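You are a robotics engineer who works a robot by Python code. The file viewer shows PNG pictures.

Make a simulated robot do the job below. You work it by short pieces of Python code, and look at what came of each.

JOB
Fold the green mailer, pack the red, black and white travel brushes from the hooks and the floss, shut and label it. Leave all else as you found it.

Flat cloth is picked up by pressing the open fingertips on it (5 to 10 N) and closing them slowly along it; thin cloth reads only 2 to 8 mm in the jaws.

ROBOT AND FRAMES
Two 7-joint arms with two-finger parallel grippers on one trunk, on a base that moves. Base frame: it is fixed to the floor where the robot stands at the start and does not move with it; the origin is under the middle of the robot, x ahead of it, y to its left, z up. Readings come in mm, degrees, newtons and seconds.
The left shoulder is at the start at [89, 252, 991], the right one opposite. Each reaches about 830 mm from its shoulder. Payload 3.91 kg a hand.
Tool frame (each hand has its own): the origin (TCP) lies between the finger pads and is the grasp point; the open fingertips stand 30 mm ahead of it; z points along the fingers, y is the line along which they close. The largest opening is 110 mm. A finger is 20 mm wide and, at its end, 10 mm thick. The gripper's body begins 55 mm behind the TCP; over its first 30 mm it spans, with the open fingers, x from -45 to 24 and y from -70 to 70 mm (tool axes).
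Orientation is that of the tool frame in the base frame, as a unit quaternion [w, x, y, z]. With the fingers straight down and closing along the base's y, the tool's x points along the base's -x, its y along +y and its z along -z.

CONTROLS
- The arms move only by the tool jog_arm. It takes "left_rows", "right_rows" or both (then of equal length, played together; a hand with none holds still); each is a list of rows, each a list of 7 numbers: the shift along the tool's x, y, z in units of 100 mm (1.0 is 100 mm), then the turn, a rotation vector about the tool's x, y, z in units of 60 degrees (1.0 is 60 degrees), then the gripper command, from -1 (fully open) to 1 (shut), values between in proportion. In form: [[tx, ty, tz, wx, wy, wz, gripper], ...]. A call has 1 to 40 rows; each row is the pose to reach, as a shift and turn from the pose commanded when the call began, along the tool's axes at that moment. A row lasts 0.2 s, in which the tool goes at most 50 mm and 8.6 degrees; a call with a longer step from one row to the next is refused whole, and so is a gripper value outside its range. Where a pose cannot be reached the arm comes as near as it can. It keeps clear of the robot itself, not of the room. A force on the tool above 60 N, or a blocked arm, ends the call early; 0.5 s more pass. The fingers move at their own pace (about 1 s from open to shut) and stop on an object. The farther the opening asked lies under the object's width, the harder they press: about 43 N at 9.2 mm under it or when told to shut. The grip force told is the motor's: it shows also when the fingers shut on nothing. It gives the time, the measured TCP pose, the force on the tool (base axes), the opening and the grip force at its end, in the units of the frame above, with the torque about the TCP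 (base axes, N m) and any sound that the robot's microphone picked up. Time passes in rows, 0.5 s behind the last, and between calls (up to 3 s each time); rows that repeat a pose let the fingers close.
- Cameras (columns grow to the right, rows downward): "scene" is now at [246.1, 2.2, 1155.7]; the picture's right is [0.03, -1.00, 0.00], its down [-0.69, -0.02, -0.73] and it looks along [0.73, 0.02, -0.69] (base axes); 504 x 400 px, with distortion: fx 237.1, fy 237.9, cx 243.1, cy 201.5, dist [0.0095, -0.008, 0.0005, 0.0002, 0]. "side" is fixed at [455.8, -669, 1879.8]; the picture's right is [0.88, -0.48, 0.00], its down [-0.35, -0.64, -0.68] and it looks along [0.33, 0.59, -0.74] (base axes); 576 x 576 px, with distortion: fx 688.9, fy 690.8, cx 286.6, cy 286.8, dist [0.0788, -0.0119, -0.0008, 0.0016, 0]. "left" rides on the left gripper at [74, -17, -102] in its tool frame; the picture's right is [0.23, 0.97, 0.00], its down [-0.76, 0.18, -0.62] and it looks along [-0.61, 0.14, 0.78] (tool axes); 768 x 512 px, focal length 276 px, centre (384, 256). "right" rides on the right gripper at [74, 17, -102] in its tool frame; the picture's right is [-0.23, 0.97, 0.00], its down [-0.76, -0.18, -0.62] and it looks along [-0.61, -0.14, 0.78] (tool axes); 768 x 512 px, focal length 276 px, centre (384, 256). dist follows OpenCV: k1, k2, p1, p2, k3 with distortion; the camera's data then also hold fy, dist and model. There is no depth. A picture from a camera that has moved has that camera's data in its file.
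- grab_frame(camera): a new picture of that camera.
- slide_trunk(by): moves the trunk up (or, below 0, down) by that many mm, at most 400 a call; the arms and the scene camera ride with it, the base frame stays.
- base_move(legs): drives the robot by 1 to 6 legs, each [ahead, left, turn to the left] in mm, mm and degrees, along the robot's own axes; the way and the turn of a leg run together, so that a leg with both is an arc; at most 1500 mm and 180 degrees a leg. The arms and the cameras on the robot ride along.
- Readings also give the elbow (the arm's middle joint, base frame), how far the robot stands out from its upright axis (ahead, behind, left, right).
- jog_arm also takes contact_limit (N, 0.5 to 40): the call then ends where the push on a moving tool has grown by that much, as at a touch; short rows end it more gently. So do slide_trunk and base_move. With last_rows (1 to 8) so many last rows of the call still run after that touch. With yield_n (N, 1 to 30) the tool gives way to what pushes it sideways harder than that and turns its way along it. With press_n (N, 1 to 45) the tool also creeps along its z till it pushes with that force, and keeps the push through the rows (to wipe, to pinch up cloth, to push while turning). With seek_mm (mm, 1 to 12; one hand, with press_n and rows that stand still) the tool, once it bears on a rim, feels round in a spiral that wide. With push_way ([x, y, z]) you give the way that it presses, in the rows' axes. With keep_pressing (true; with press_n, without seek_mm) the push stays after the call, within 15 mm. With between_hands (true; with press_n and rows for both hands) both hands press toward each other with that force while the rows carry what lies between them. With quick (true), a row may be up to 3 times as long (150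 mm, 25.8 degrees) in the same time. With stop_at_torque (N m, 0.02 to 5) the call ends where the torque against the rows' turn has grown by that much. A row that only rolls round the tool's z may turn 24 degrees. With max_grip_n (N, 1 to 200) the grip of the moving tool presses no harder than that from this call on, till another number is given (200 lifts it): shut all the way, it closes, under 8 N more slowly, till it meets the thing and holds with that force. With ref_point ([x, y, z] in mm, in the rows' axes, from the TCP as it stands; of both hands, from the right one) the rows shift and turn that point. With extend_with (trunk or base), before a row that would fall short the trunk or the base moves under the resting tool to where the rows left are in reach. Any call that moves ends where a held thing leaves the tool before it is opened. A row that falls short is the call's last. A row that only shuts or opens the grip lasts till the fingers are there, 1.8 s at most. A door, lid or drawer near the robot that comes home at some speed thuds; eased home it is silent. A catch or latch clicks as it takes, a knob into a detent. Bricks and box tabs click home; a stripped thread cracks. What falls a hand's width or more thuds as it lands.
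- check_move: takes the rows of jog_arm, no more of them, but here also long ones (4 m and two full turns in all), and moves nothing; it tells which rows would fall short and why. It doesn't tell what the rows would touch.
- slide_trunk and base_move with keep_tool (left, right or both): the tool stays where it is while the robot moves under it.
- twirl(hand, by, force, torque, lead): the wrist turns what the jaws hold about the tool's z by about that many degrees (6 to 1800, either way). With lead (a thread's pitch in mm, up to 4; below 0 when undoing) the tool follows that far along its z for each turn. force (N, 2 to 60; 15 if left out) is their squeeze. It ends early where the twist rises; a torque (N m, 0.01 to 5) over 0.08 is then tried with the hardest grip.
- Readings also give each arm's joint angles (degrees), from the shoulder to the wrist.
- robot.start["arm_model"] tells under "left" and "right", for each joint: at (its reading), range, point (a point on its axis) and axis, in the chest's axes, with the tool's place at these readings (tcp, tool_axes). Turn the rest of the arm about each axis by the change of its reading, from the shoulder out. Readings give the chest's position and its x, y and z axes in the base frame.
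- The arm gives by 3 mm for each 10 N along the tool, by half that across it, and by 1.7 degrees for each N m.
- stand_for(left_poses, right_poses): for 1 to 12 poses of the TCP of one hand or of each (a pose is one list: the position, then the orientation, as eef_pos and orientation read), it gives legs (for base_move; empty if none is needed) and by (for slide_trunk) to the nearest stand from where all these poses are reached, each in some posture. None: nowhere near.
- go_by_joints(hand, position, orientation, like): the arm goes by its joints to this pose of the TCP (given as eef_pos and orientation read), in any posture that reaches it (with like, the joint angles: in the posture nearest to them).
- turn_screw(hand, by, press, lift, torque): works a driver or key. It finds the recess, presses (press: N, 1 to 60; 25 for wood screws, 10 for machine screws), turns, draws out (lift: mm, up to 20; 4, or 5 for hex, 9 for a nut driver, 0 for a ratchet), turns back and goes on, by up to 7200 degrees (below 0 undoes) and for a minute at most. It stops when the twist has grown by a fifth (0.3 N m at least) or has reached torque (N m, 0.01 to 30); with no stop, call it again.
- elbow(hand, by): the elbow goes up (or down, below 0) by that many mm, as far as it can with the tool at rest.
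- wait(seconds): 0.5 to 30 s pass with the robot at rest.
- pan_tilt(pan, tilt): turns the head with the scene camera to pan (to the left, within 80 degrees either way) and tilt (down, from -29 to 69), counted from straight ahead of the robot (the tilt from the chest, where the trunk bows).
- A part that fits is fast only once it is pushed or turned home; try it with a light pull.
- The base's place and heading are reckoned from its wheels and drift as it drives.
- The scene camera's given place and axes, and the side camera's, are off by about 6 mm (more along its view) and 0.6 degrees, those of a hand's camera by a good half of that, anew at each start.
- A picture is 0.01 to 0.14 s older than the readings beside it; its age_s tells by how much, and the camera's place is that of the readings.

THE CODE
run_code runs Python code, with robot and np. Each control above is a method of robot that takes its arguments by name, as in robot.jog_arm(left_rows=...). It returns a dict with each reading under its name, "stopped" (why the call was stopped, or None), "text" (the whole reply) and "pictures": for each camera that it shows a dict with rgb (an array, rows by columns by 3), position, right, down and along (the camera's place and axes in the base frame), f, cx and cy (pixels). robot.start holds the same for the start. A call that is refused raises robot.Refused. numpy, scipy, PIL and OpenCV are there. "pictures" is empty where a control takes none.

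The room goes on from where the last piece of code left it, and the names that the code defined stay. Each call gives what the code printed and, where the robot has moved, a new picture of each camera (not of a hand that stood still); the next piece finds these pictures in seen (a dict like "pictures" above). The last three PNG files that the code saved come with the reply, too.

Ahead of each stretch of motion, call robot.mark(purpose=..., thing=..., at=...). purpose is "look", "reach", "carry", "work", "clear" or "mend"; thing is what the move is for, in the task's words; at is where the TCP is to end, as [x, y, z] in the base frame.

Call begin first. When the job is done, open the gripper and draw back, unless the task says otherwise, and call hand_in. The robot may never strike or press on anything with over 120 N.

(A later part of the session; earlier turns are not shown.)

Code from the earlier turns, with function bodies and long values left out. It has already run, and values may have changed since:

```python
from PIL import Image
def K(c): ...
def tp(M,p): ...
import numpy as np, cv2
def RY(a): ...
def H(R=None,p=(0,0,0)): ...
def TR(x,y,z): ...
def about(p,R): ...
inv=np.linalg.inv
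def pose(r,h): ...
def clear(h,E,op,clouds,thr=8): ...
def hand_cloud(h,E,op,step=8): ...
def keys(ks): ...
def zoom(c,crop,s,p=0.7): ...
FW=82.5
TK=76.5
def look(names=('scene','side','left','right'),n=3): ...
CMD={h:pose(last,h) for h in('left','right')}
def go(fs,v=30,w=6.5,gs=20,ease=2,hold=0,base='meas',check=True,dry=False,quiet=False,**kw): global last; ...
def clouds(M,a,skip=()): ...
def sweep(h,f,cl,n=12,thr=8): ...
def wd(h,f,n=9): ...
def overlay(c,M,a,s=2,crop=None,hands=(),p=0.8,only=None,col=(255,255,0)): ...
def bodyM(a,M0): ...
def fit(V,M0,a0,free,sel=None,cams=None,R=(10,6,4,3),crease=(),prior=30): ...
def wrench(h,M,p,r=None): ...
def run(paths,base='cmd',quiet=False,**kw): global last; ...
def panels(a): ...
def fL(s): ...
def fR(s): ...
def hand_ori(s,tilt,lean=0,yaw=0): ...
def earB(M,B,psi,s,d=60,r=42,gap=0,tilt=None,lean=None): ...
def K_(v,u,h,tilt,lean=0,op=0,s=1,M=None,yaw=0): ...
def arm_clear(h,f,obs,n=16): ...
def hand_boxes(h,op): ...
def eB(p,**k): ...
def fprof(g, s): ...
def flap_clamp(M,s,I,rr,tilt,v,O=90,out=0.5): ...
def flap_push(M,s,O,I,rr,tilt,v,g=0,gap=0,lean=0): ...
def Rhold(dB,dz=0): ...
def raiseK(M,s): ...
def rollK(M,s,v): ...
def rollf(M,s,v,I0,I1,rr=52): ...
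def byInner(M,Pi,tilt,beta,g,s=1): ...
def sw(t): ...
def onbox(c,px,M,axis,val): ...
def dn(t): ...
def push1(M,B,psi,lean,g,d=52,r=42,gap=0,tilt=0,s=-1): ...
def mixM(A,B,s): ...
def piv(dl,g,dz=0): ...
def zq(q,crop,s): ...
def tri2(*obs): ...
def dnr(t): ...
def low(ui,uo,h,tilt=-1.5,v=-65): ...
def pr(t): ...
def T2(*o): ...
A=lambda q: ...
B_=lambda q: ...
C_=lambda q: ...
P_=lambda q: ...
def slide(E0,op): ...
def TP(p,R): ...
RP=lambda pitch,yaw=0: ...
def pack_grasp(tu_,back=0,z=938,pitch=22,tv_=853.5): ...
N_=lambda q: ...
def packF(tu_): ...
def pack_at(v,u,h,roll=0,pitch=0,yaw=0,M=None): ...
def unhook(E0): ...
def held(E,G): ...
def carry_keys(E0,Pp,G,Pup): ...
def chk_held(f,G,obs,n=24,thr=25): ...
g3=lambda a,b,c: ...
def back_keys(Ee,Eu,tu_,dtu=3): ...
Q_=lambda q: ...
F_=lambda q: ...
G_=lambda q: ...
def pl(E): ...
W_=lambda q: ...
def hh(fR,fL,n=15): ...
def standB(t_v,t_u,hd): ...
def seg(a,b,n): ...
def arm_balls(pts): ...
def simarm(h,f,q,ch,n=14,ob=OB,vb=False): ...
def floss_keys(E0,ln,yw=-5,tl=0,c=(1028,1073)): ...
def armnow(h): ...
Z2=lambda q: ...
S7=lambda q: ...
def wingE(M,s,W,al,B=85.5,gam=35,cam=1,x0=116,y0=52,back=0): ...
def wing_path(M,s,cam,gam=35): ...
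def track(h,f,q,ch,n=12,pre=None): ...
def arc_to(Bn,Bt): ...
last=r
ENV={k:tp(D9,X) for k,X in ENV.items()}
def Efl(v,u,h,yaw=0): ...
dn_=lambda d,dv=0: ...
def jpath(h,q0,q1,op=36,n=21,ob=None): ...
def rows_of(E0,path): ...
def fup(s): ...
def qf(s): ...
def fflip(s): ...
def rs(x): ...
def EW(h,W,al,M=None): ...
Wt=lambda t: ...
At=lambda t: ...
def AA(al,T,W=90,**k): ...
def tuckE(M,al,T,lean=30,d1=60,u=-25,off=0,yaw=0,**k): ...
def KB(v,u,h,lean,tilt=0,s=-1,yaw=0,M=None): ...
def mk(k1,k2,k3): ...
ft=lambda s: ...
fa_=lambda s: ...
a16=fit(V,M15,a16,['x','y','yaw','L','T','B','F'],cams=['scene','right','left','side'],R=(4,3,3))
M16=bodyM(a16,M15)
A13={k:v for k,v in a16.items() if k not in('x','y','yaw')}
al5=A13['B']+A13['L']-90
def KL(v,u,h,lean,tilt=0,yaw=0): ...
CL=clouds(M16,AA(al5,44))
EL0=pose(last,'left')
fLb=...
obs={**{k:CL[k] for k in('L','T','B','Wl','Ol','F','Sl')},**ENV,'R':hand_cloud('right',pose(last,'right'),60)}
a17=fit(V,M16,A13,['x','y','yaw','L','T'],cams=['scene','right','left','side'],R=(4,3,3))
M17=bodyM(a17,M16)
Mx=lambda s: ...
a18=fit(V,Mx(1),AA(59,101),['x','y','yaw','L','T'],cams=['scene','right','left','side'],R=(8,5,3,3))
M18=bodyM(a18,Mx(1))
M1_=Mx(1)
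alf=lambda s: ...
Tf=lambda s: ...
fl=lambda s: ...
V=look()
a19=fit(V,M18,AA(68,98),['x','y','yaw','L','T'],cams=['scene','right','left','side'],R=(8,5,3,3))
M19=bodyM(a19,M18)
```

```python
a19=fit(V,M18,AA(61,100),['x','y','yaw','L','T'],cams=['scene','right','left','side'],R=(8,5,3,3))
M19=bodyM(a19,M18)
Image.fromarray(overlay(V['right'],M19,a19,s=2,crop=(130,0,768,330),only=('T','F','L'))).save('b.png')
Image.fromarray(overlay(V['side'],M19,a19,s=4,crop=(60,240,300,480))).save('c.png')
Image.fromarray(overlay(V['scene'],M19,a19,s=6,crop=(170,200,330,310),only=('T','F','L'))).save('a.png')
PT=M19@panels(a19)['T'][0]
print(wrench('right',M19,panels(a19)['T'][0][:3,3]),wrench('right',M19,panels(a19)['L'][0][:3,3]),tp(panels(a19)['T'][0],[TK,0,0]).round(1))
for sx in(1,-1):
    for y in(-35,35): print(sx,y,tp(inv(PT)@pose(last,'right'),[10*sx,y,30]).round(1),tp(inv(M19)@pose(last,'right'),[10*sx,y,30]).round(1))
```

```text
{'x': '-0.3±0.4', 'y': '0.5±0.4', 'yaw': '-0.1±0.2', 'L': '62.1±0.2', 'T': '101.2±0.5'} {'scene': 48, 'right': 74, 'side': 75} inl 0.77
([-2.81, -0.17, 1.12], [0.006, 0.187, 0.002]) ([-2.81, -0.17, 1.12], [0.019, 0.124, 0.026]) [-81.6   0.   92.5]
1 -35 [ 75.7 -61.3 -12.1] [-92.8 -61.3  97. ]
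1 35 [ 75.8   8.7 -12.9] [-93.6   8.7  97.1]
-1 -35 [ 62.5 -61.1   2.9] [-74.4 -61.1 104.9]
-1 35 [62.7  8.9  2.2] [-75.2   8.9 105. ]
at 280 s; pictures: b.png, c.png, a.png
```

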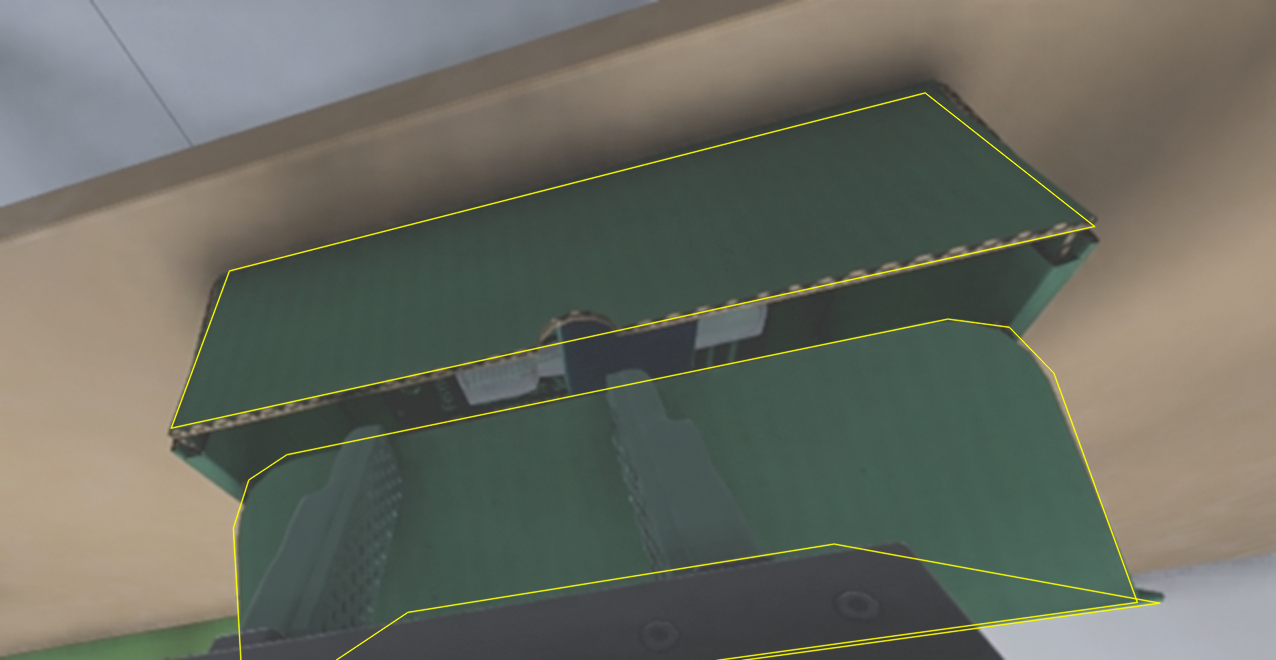

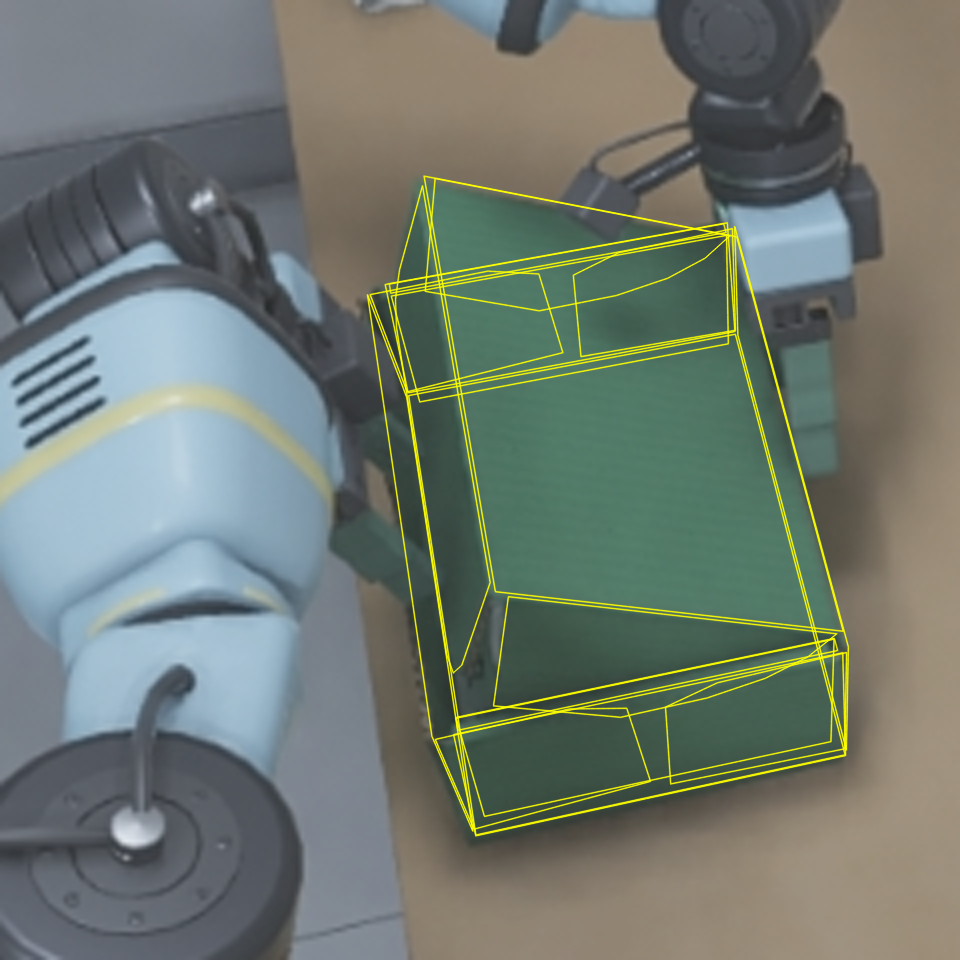

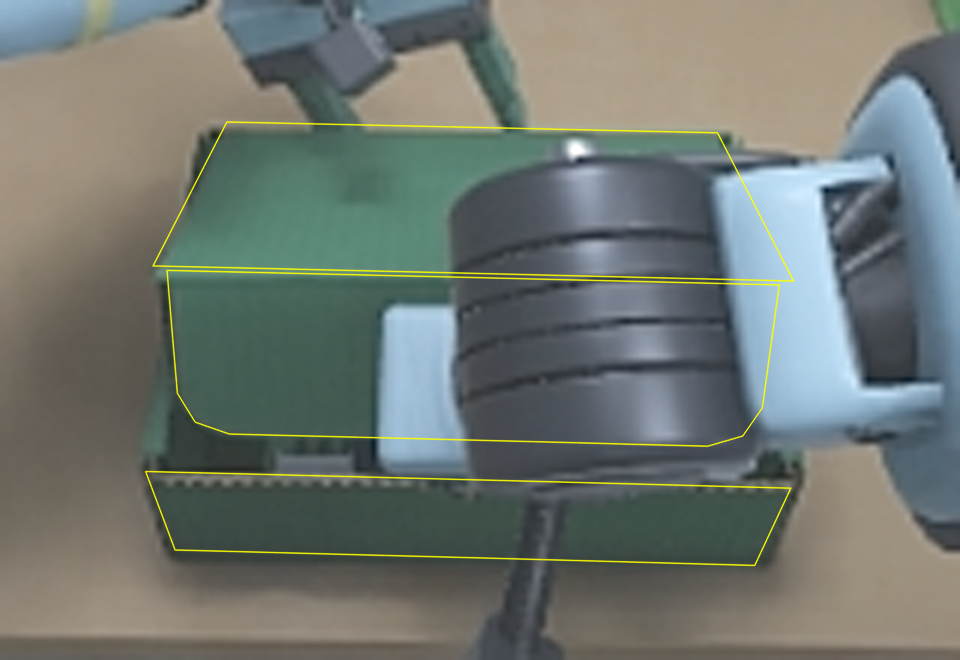

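```python
V=look(n=8)
c=V['right']
A_=np.hstack([zoom(c,(200,190,300,290),6,.55),zoom(c,(590,100,690,200),6,.55)])
B_2=np.hstack([overlay(c,M19,a19,s=6,crop=(200,190,300,290),p=.55,only=('Wr','Sr','T')),overlay(c,M19,a19,s=6,crop=(590,100,690,200),p=.55,only=('Wl','Sl','T'))])
Image.fromarray(np.vstack([A_,B_2])).save('a.png')
Image.fromarray(zoom(V['side'],(150,370,280,460),8,.6)).save('b.png')
Image.fromarray(zoom(V['scene'],(185,235,245,300),12,.6)).save('c.png')
for n in('Wl','Wr'):
    print(n,tp(panels(a19)[n][0],[[73,73.5*(1 if n=='Wl' else -1),0],[133,73.5*(1 if n=='Wl' else -1),0]]).round(1))
```

```text
Wl [[-13.5 118.3  56.2]
 [-65.8 118.3  85.6]]
Wr [[ -13.5 -118.3   56.2]
 [ -65.8 -118.3   85.6]]
at 280 s; pictures: a.png, b.png, c.png
```

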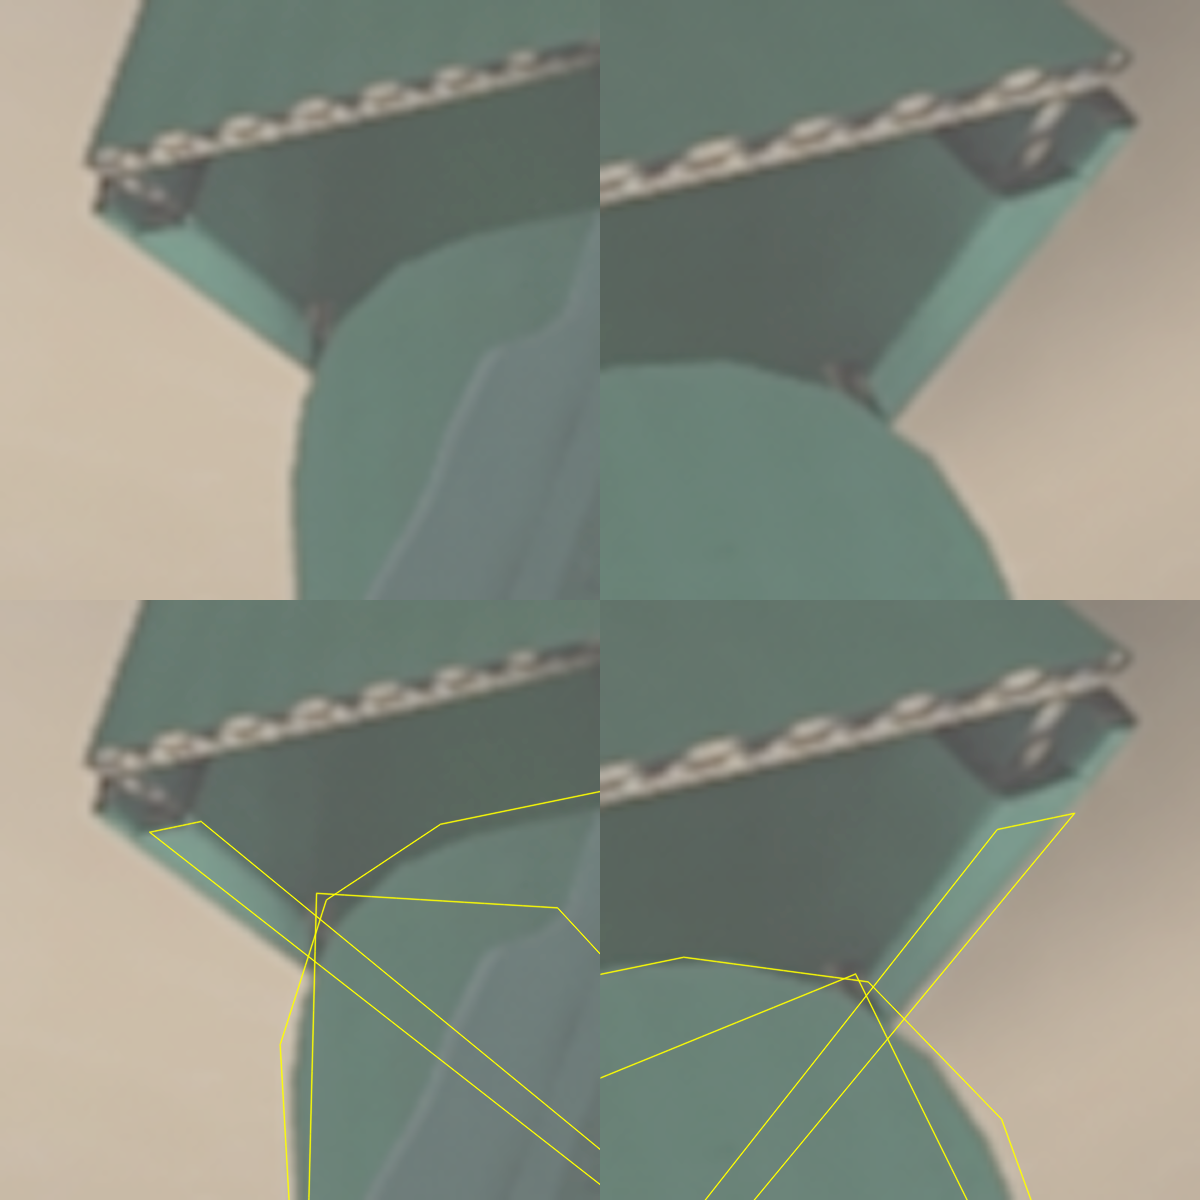

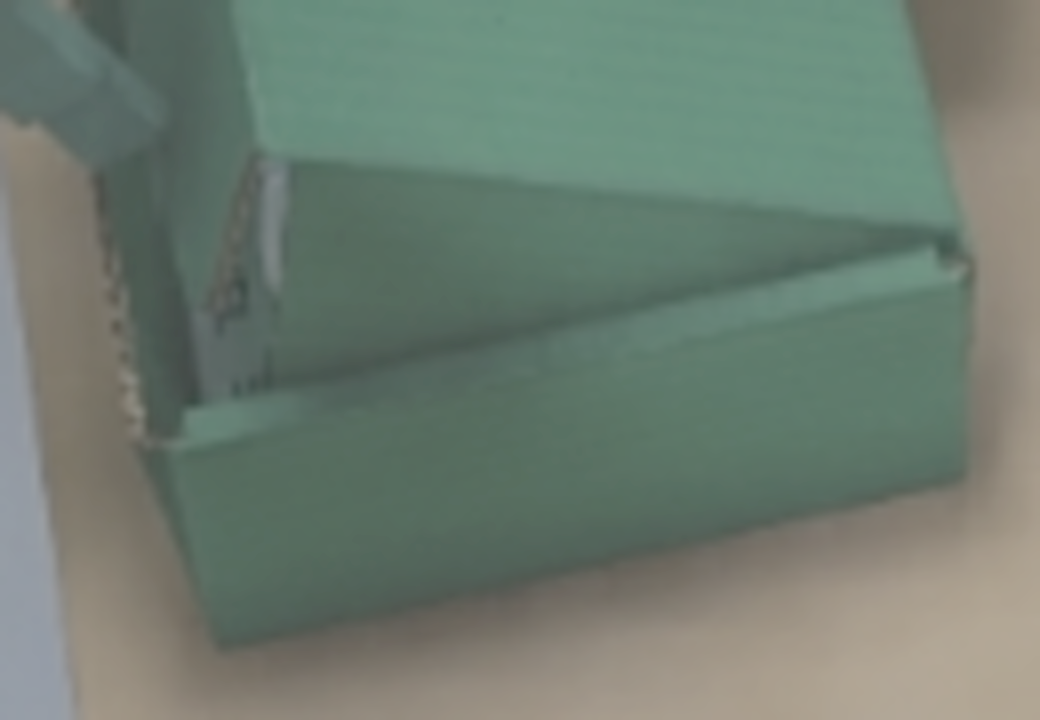

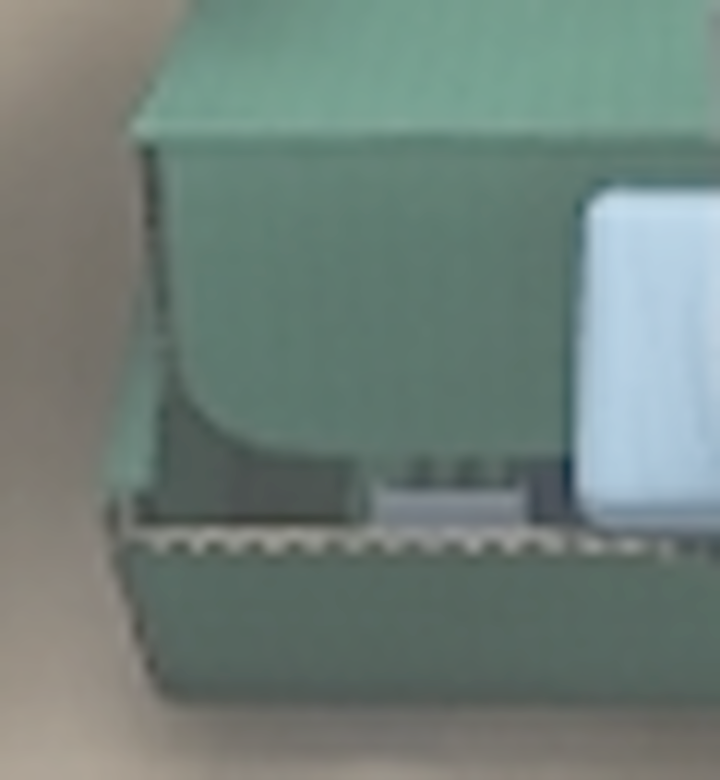

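```python
A13={k:v for k,v in a19.items() if k not in('x','y','yaw')};B0=A13['B'];al6=A13['B']+A13['L']-90
EL0=pose(last,'left');Q=inv(M19)@EL0@TR(0,0,30);print(Q.round(2),panels(A13)['L'][0][:3,3].round(1),np.round((inv(CMD['left'])@EL0)[:3,3],1))
def lidE(M,al,r_,u=14,lean=0,off=-1.5,s=1,tilt=0,yaw=0):
    PL=M@panels(AA(al,100))['L'][0];R=M[:3,:3]@hand_ori(s,tilt,lean,yaw)
    p=tp(PL,[r_,u,-1.1-off]);return H(R,p-R@np.array([10.,0,30]))
def KL(v,u,h,lean,tilt=0,yaw=0): return KB(v,u,h,lean,tilt,1,yaw,M19)
v0=Q[0,3];Mq=M19@TR(2,0,0)
ks=[(EL0,70),(KL(v0+1.2,14,71,0,8),70),(KL(v0+1.5,14,82,0,1),70),(KL(v0+.5,14,86.5,0,0),70),(lidE(Mq,al6,12),70),(lidE(Mq,al6,35),70),(lidE(Mq,al6,58),70)]
fc_=keys(ks)
PL=Mq@panels(A13)['L'][0]
for s in np.linspace(0,1,13):
    E=fc_(s)[0];print(round(s,2),tp(inv(M19)@E,[10,-40,30]).round(1),tp(inv(M19)@E,[10,40,30]).round(1),tp(inv(PL)@E,[10,0,30]).round(1))
print(hh(lambda s:(pose(last,'right'),60),fc_,n=5),hh(lambda s:(pose(last,'right'),60),lambda s:(lidE(Mq,al6+s*12,58),70),n=4))
print(robot.check_move(left_rows=rows_of(EL0,[fc_(s) for s in np.linspace(0,1,20)]+[(lidE(Mq,a_,58),70) for a_ in(70,80,91)]))['text'])
```

```text
[[-1.  -0.  -0.  97.1]
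 [-0.   0.9 -0.3 15.2]
 [ 0.  -0.3 -0.9 61.5]
 [ 0.   0.   0.   1. ]] [86.6  0.  85.3] [-0.9 -0.5 -1.5]
0.0 [ 87.3 -22.4  75.3] [86.9 52.7 47.9] [-10.3  15.1  21.4]
0.08 [ 87.6 -23.6  74.6] [87.4 53.  51.5] [-9.9 14.7 20. ]
0.17 [ 87.9 -24.6  74.8] [87.8 53.2 56.2] [-9.  14.3 17.7]
0.25 [ 88.1 -25.3  75.7] [88.1 53.5 61.5] [-7.8 14.1 14.8]
0.33 [ 88.4 -25.8  77.1] [88.4 53.7 67.5] [-6.2 14.  11.5]
0.42 [ 88.6 -26.1  79.3] [88.6 53.8 74.6] [-4.1 13.8  7.3]
0.5 [ 88.3 -25.9  84.3] [88.3 54.1 83.7] [-0.4 14.1  1.4]
0.58 [ 81.4 -26.1  89.6] [81.4 53.9 89.6] [ 8.4 13.9 -0.2]
0.67 [ 72.2 -26.   93.9] [72.2 54.  93.9] [18.5 14.   0.6]
0.75 [ 63.6 -26.   98.9] [63.6 54.  98.9] [28.4 14.   0.5]
0.83 [ 55.1 -26.  103.8] [ 55.1  54.  103.8] [38.3 14.   0.4]
0.92 [ 46.5 -26.  108.6] [ 46.5  54.  108.6] [48.1 14.   0.4]
1.0 [ 37.9 -26.  113.4] [ 37.9  54.  113.4] [58.  14.   0.4]
[81, 75, 75, 56, 38] [38, 35, 32, 29]
left hand would fall short: row 10, 11 (row 10: the arm is stretched; short by 4.0 mm and 2.0 degrees; another posture of the arm reaches the last pose; with extend_with the robot looks for a place from which the rows are in reach)
at 280 s; pictures: scene, side
```

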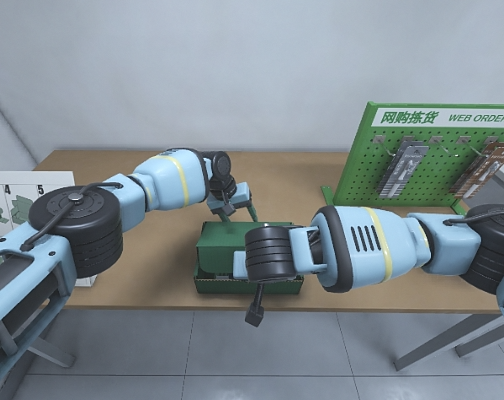

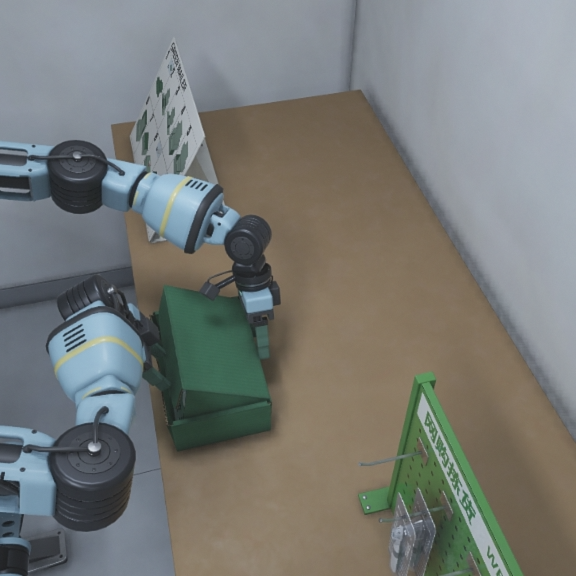

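```python
def KE(v,u,h,lean,tilt):
    R=M19[:3,:3]@hand_ori(1,tilt,lean);return H(R,tp(M19,[v,u,h])-R@np.array([10.,0,30]))
ks=[(EL0,70),(KE(89,16,70,3,9),70),(KE(89,18,81,6,1.5),70),(KE(88,19,86,6,0),70),(lidE(Mq,al6,12,u=20,lean=5),70),(lidE(Mq,al6,35,u=20,lean=2),70),(lidE(Mq,al6,58,u=20,lean=-1),70)]
fc_=keys(ks)
for s in np.linspace(0,1,13):
    E=fc_(s)[0];print(round(s,2),tp(inv(M19)@E,[10,-40,30]).round(1),tp(inv(M19)@E,[10,40,30]).round(1),tp(inv(PL)@E,[10,0,30]).round(1))
print(wd('left',fc_,9))
print(hh(lambda s:(pose(last,'right'),60),fc_,n=5),hh(lambda s:(pose(last,'right'),60),lambda s:(lidE(Mq,al6+s*12,58,u=20,lean=-1),70),n=4))
print(robot.check_move(left_rows=rows_of(EL0,[fc_(s) for s in np.linspace(0,1,20)]+[(lidE(Mq,a_,58,u=20,lean=-1),70) for a_ in(70,80,91)]))['text'])
```

```text
0.0 [ 87.3 -22.4  75.3] [86.9 52.7 47.9] [-10.3  15.1  21.4]
0.08 [ 87.7 -23.2  74.8] [87.8 53.4 51.6] [-10.1  15.1  19.7]
0.17 [ 88.1 -23.6  75. ] [88.6 54.1 55.9] [-9.5 15.3 17.5]
0.25 [ 88.5 -23.6  75.7] [89.1 55.  60.9] [-8.5 15.7 14.8]
0.33 [ 88.9 -23.3  76.8] [89.5 56.  66.2] [-7.3 16.3 11.8]
0.42 [ 89.2 -22.9  78.5] [89.7 56.9 72.2] [-5.6 17.   8.3]
0.5 [ 88.9 -22.   82. ] [89.1 58.  79.8] [-2.5 18.   3.7]
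0.58 [ 84.7 -20.6  88.3] [84.7 59.4 88.3] [ 4.9 19.4 -0.7]
0.67 [ 74.6 -19.9  92.7] [74.6 60.1 92.7] [15.8 20.1  0.5]
0.75 [ 65.4 -19.9  97.9] [65.4 60.1 97.9] [26.4 20.1  0.5]
0.83 [ 56.2 -20.  103.1] [ 56.2  60.  103.1] [36.9 20.   0.4]
0.92 [ 47.  -20.  108.3] [ 47.   60.  108.3] [47.5 20.   0.4]
1.0 [ 37.9 -20.  113.4] [ 37.9  60.  113.4] [58.  20.   0.4]
[632. 631. 630. 628. 625. 619. 612. 606. 600.]
[81, 71, 62, 49, 41] [41, 38, 35, 32]
every row is in reach
at 280 s; pictures: scene, side
```

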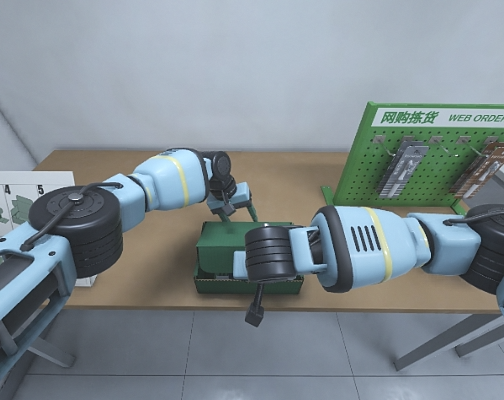

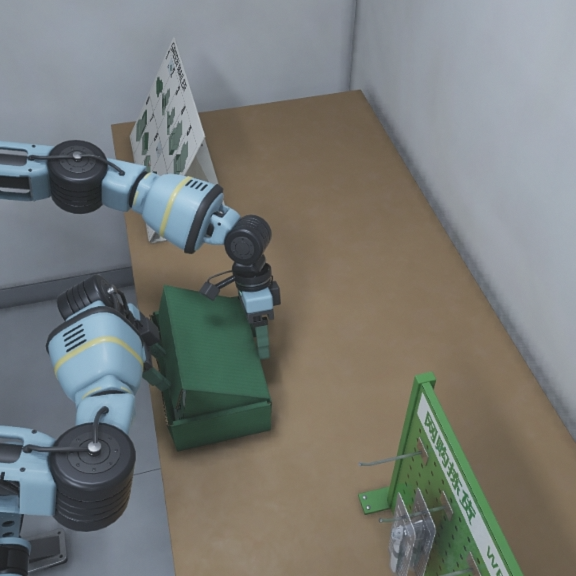

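```python
robot.mark(purpose='mend',thing='mailer lid',at=fc_(1)[0][:3,3].tolist())
r=run({'left':[fc_(s) for s in(.05,.12,.2,.28,.36,.43,.49,.52,.54)]},contact_limit=8)
V=look()
a20=fit(V,M19,A13,['x','y','yaw','L','T'],cams=['scene','right','left','side'],R=(6,4,3,3))
M20=bodyM(a20,M19)
E=pose(last,'left');print(tp(inv(M20)@E,[10,-40,30]).round(1),tp(inv(M20)@E,[10,40,30]).round(1),last['right_wrist_force'],tp(panels(a20)['T'][0],[TK,0,0]).round(1))
Image.fromarray(overlay(V['right'],M20,a20,s=2,crop=(130,0,768,330),only=('T','F','L'))).save('b.png')
Image.fromarray(overlay(V['side'],M20,a20,s=4,crop=(60,240,300,480),only=('T','F','L','Or'))).save('c.png')
```

```text
left 9 rows; off target (tool) [0.5 0.5 0.1] [-0.2  0.  -0.3] q [ 108.   -6. -115.   38.  104.  -69.   43.]
   time: 281.8
   left_eef_pos: [806.8, 65.9, 897.2]
   left_orientation: [0.052, 0.119, 0.992, -0.006]
   left_wrist_force: [1.6, -0.3, -0.6]
   left_torque: [0.01, -0.09, 0.09]
   left_finger_gap: 69.8
   left_finger_force: 0.1
{'x': '-1.7±0.4', 'y': '0.9±0.3', 'yaw': '0.1±0.2', 'L': '61.7±0.2', 'T': '103.5±0.4'} {'scene': 40, 'right': 76, 'side': 76} inl 0.69
[ 89.6 -21.5  85.4] [89.2 58.5 85.5] [-2.0, 0.0, -0.9] [-78.6   0.   92.8]
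at 282 s; pictures: scene, left, side, b.png, c.png
```

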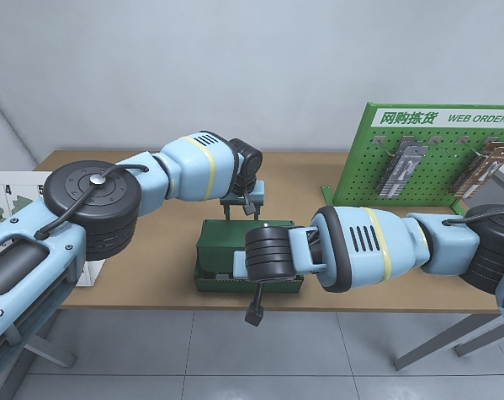

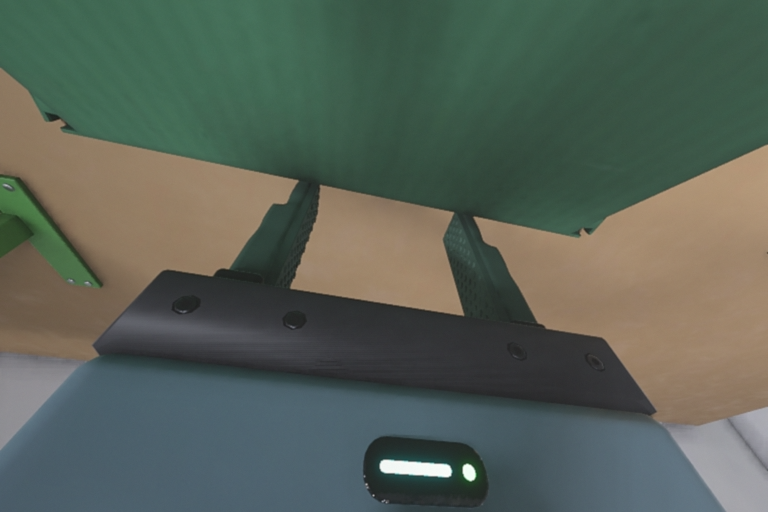

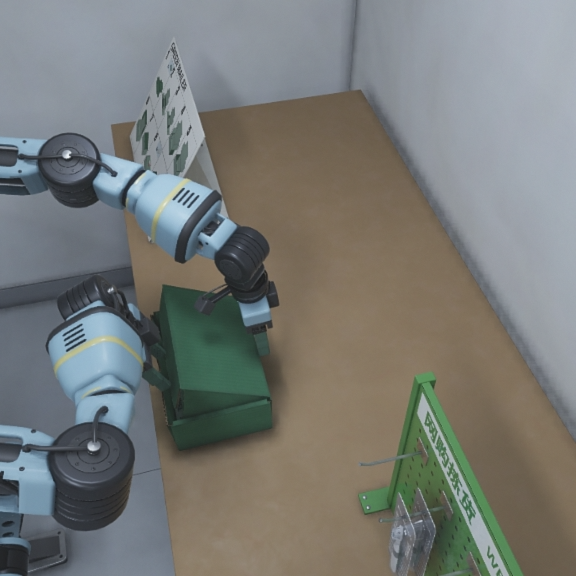

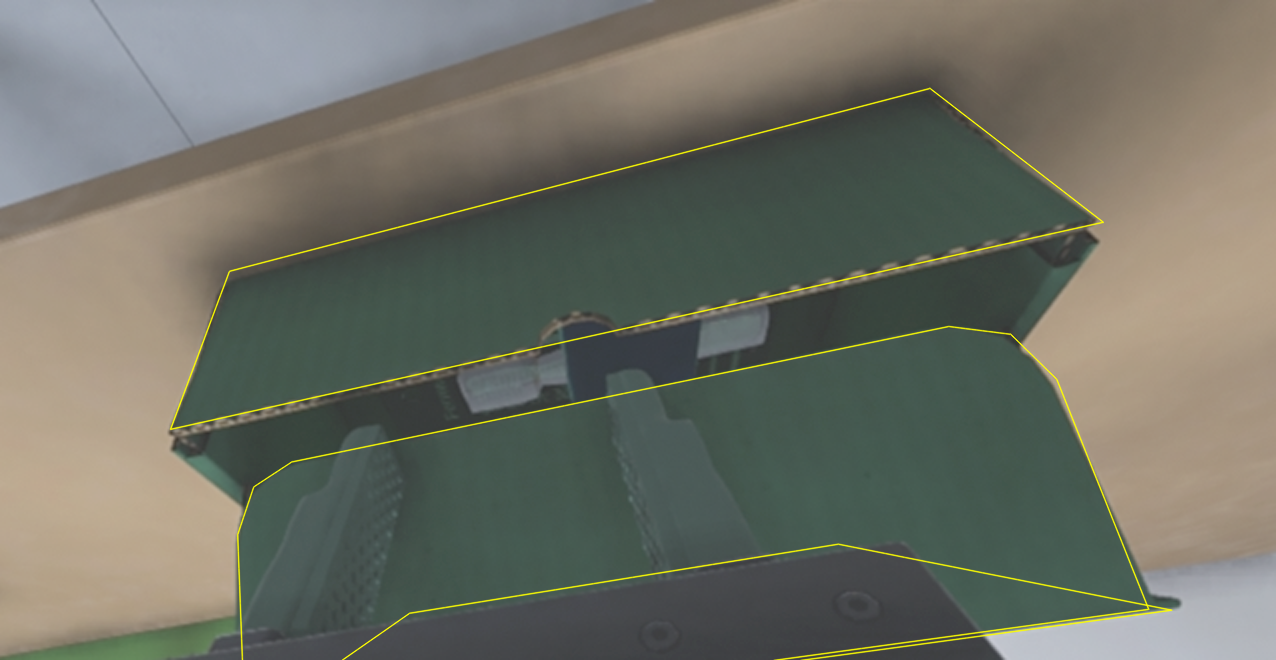

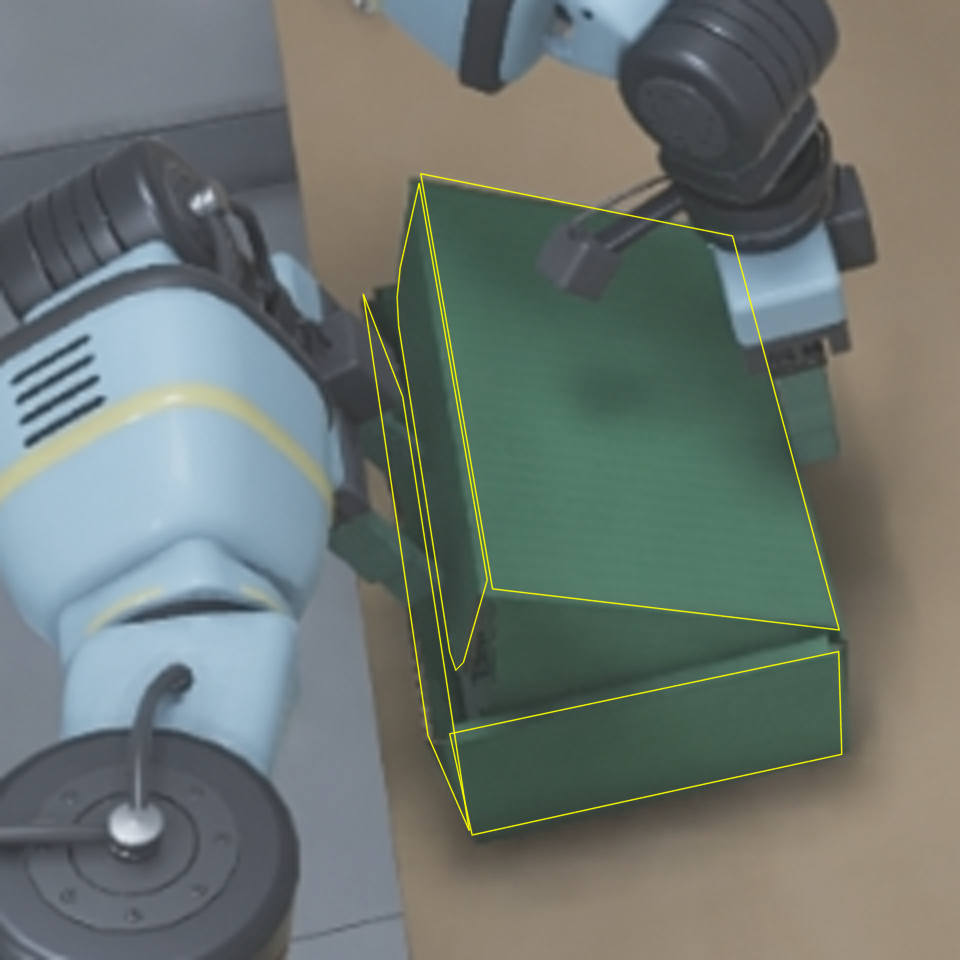

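```python
Mf=M19@TR(-84,0,0)
_bodyM=bodyM
def bodyM(a,M0):
    g=lambda k:a.get(k,0.)
    return _bodyM(a,M0)@about([-84,0,0],RY(-g('ft'))) if 'ft' in a else _bodyM(a,M0)
print(np.round(about([-84,0,0],RY(-2))@[84,0,0,1],1))
a20=fit(V,M19,{**A13,'ft':1.},['x','y','yaw','L','T','ft'],cams=['scene','right','left','side'],R=(6,4,3,3))
M20=bodyM(a20,M19)
E=pose(last,'left');print(tp(inv(M20)@E,[10,-40,30]).round(1),tp(inv(M20)@E,[10,40,30]).round(1),tp(panels(a20)['T'][0],[TK,0,0]).round(1),tp(inv(M20@panels(a20)['T'][0])@pose(last,'right'),[-10,0,30]).round(1))
Image.fromarray(overlay(V['left'],M20,a20,s=2,crop=(0,60,768,330),only=('B','L','Ol','Or'),hands=('left',))).save('a.png')
Image.fromarray(overlay(V['right'],M20,a20,s=2,crop=(130,0,768,330),only=('T','F','L'))).save('b.png')
Image.fromarray(overlay(V['side'],M20,a20,s=4,crop=(60,240,300,480),only=('T','F','L','Or'))).save('c.png')
```

```text
[83.9  0.   5.9  1. ]
{'x': '3.2±0.7', 'y': '0.6±0.4', 'yaw': '-0.1±0.1', 'L': '61.9±0.2', 'T': '103.3±0.5', 'ft': '2.5±0.4'} {'scene': 38, 'right': 72, 'side': 67} inl 0.83
[ 88.3 -21.   78. ] [87.7 59.  78.1] [-78.9   0.   92.1] [ 63. -27.   2.]
at 282 s; pictures: a.png, b.png, c.png
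```

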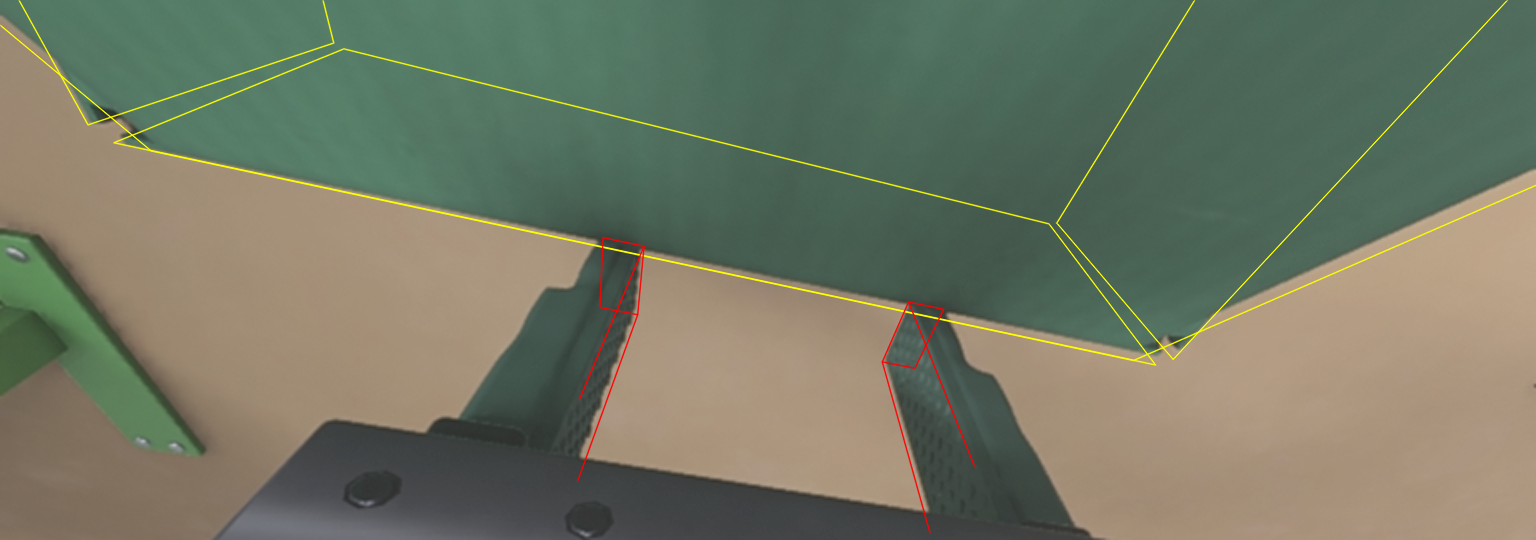

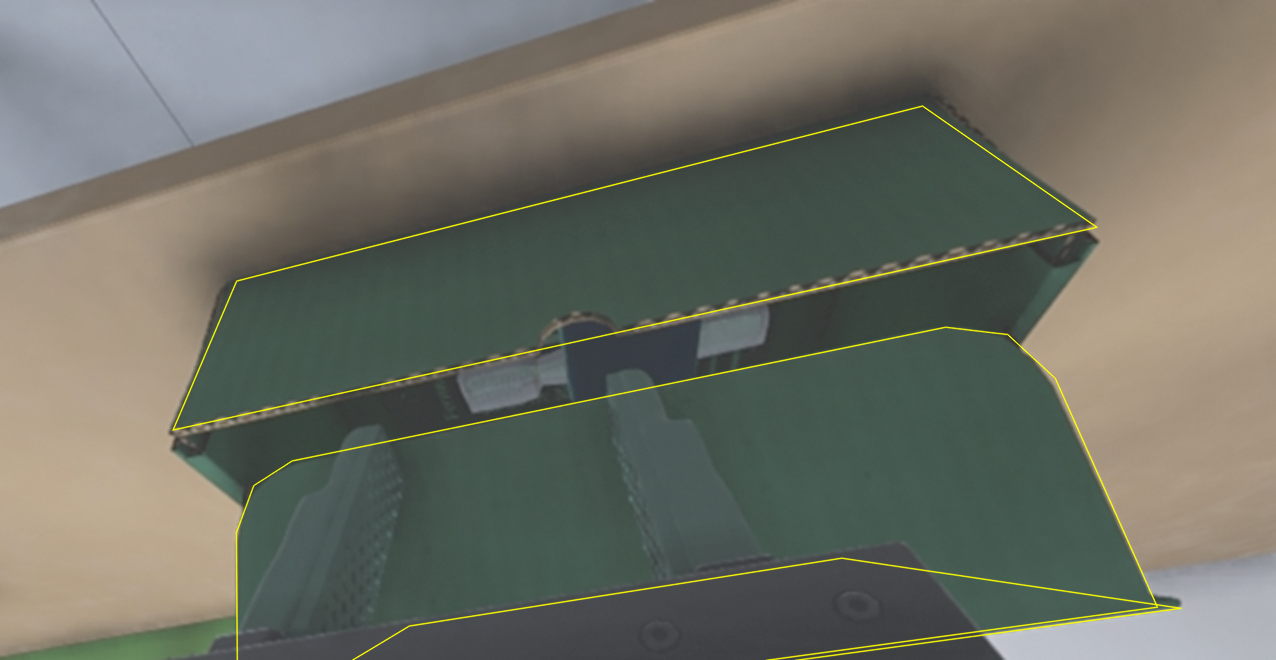

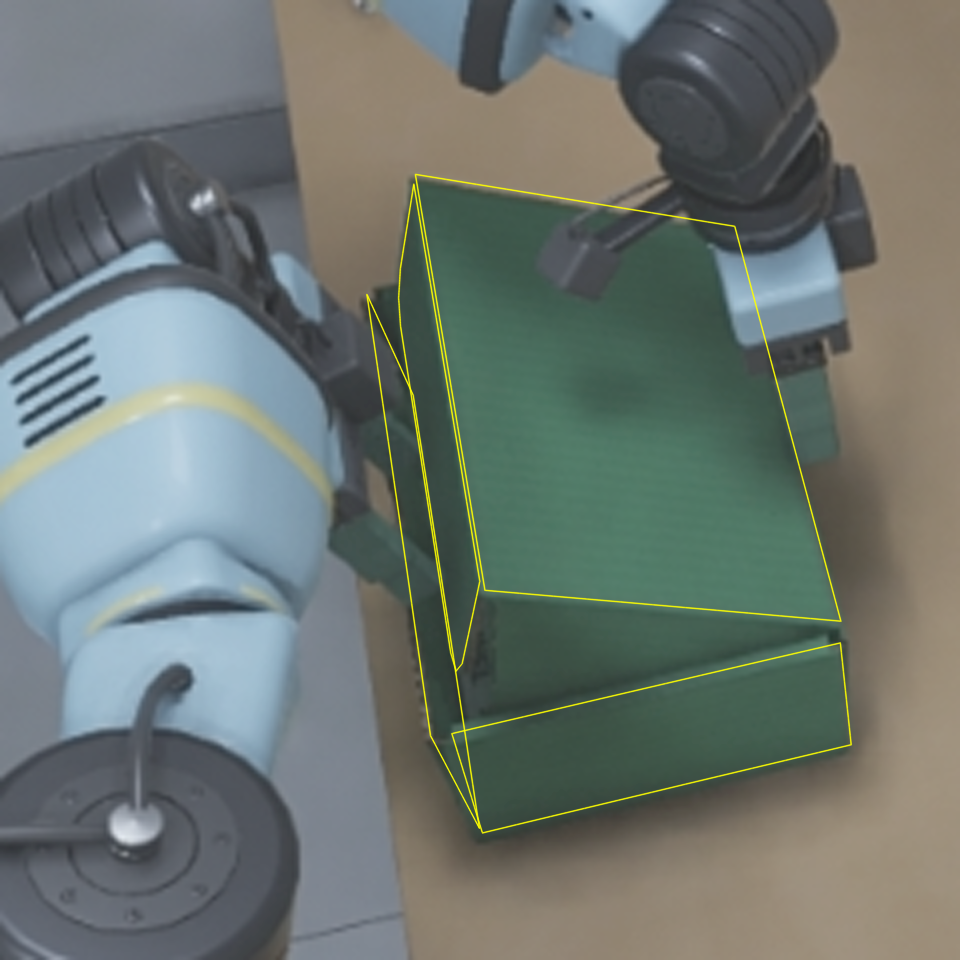

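```python
def KC(v,u,h,lean,M=None):
    M=M19 if M is None else M;R=M[:3,:3]@hand_ori(1,0,lean);return H(R,tp(M,[v,u,h])-R@np.array([5.,0,25]))
C0=tp(inv(M19)@CMD['left'],[5,0,25]);print(C0.round(1),tp(inv(M19)@pose(last,'left'),[5,0,25]).round(1))
pp=[(KC(C0[0]+dv,C0[1],C0[2]+dh,ln),70) for dv,dh,ln in((.3,0,10),(.6,0,15),(.8,.2,20),(.5,.6,24),(-2,2,24),(-5,3.6,23))]
print(hh(lambda s:(pose(last,'right'),60),lambda s:pp[int(round(s*5))],n=6),clear('left',pp[4][0],70,clouds(M19,A13),25))
r=run({'left':pp},contact_limit=10)
V=look()
a21=fit(V,M19,{**A13,'ft':0.,'x':2},['x','y','yaw','L','T','ft'],cams=['scene','right','left','side'],R=(6,4,3,3))
M21=bodyM(a21,M19)
E=pose(last,'left');print(tp(inv(M21@panels(a21)['L'][0])@E,[5,0,25]).round(1),last['right_wrist_force'],tp(panels(a21)['T'][0],[TK,0,0]).round(1),tp(inv(M21@panels(a21)['T'][0])@pose(last,'right'),[-10,0,30]).round(1))
Image.fromarray(overlay(V['right'],M21,a21,s=2,crop=(130,0,768,330),only=('T','F','L'))).save('b.png')
Image.fromarray(overlay(V['side'],M21,a21,s=4,crop=(60,240,300,480),only=('T','F','L','Or'))).save('c.png')
```

```text
[92.6 18.9 91.1] [92.1 19.5 90.9]
[53, 41, 28, 20, 17, 16] [('f+', 'B', 2.2), ('f-', 'B', 2.2), ('F+', 'B', 18.5), ('F-', 'B', 18.5), ('f+', 'L', 1.9), ('f-', 'L', 1.9), ('F+', 'L', 11.9), ('F-', 'L', 11.9), ('cam', 'L', 3.7), ('cam', 'T', 11.2)]
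left 6 rows; off target (tool) [ 1.1  1.2 -2. ] [ 0.5 -0.2 -0. ] q [ 116.    2. -122.   68.   84.  -53.   72.]
   time: 283.7
   left_eef_pos: [793.6, 69.9, 901.9]
   left_orientation: [0.199, 0.12, 0.972, -0.029]
   left_wrist_force: [1.5, 0.1, 3.1]
   left_torque: [-0.07, -0.05, 0.04]
   left_finger_gap: 69.8
   left_finger_force: 0.0
{'x': '5.4±0.7', 'y': '0.1±0.4', 'yaw': '0.3±0.2', 'L': '61.3±0.2', 'T': '97.4±0.5', 'ft': '-0.0±0.4'} {'scene': 36, 'right': 59, 'side': 69} inl 0.84
[10.7 19.4 -6.4] [-2.4, -0.6, 1.3] [-86.2   0.   96.5] [ 67.2 -26.7   1.1]
at 284 s; pictures: scene, left, side, b.png, c.png
```

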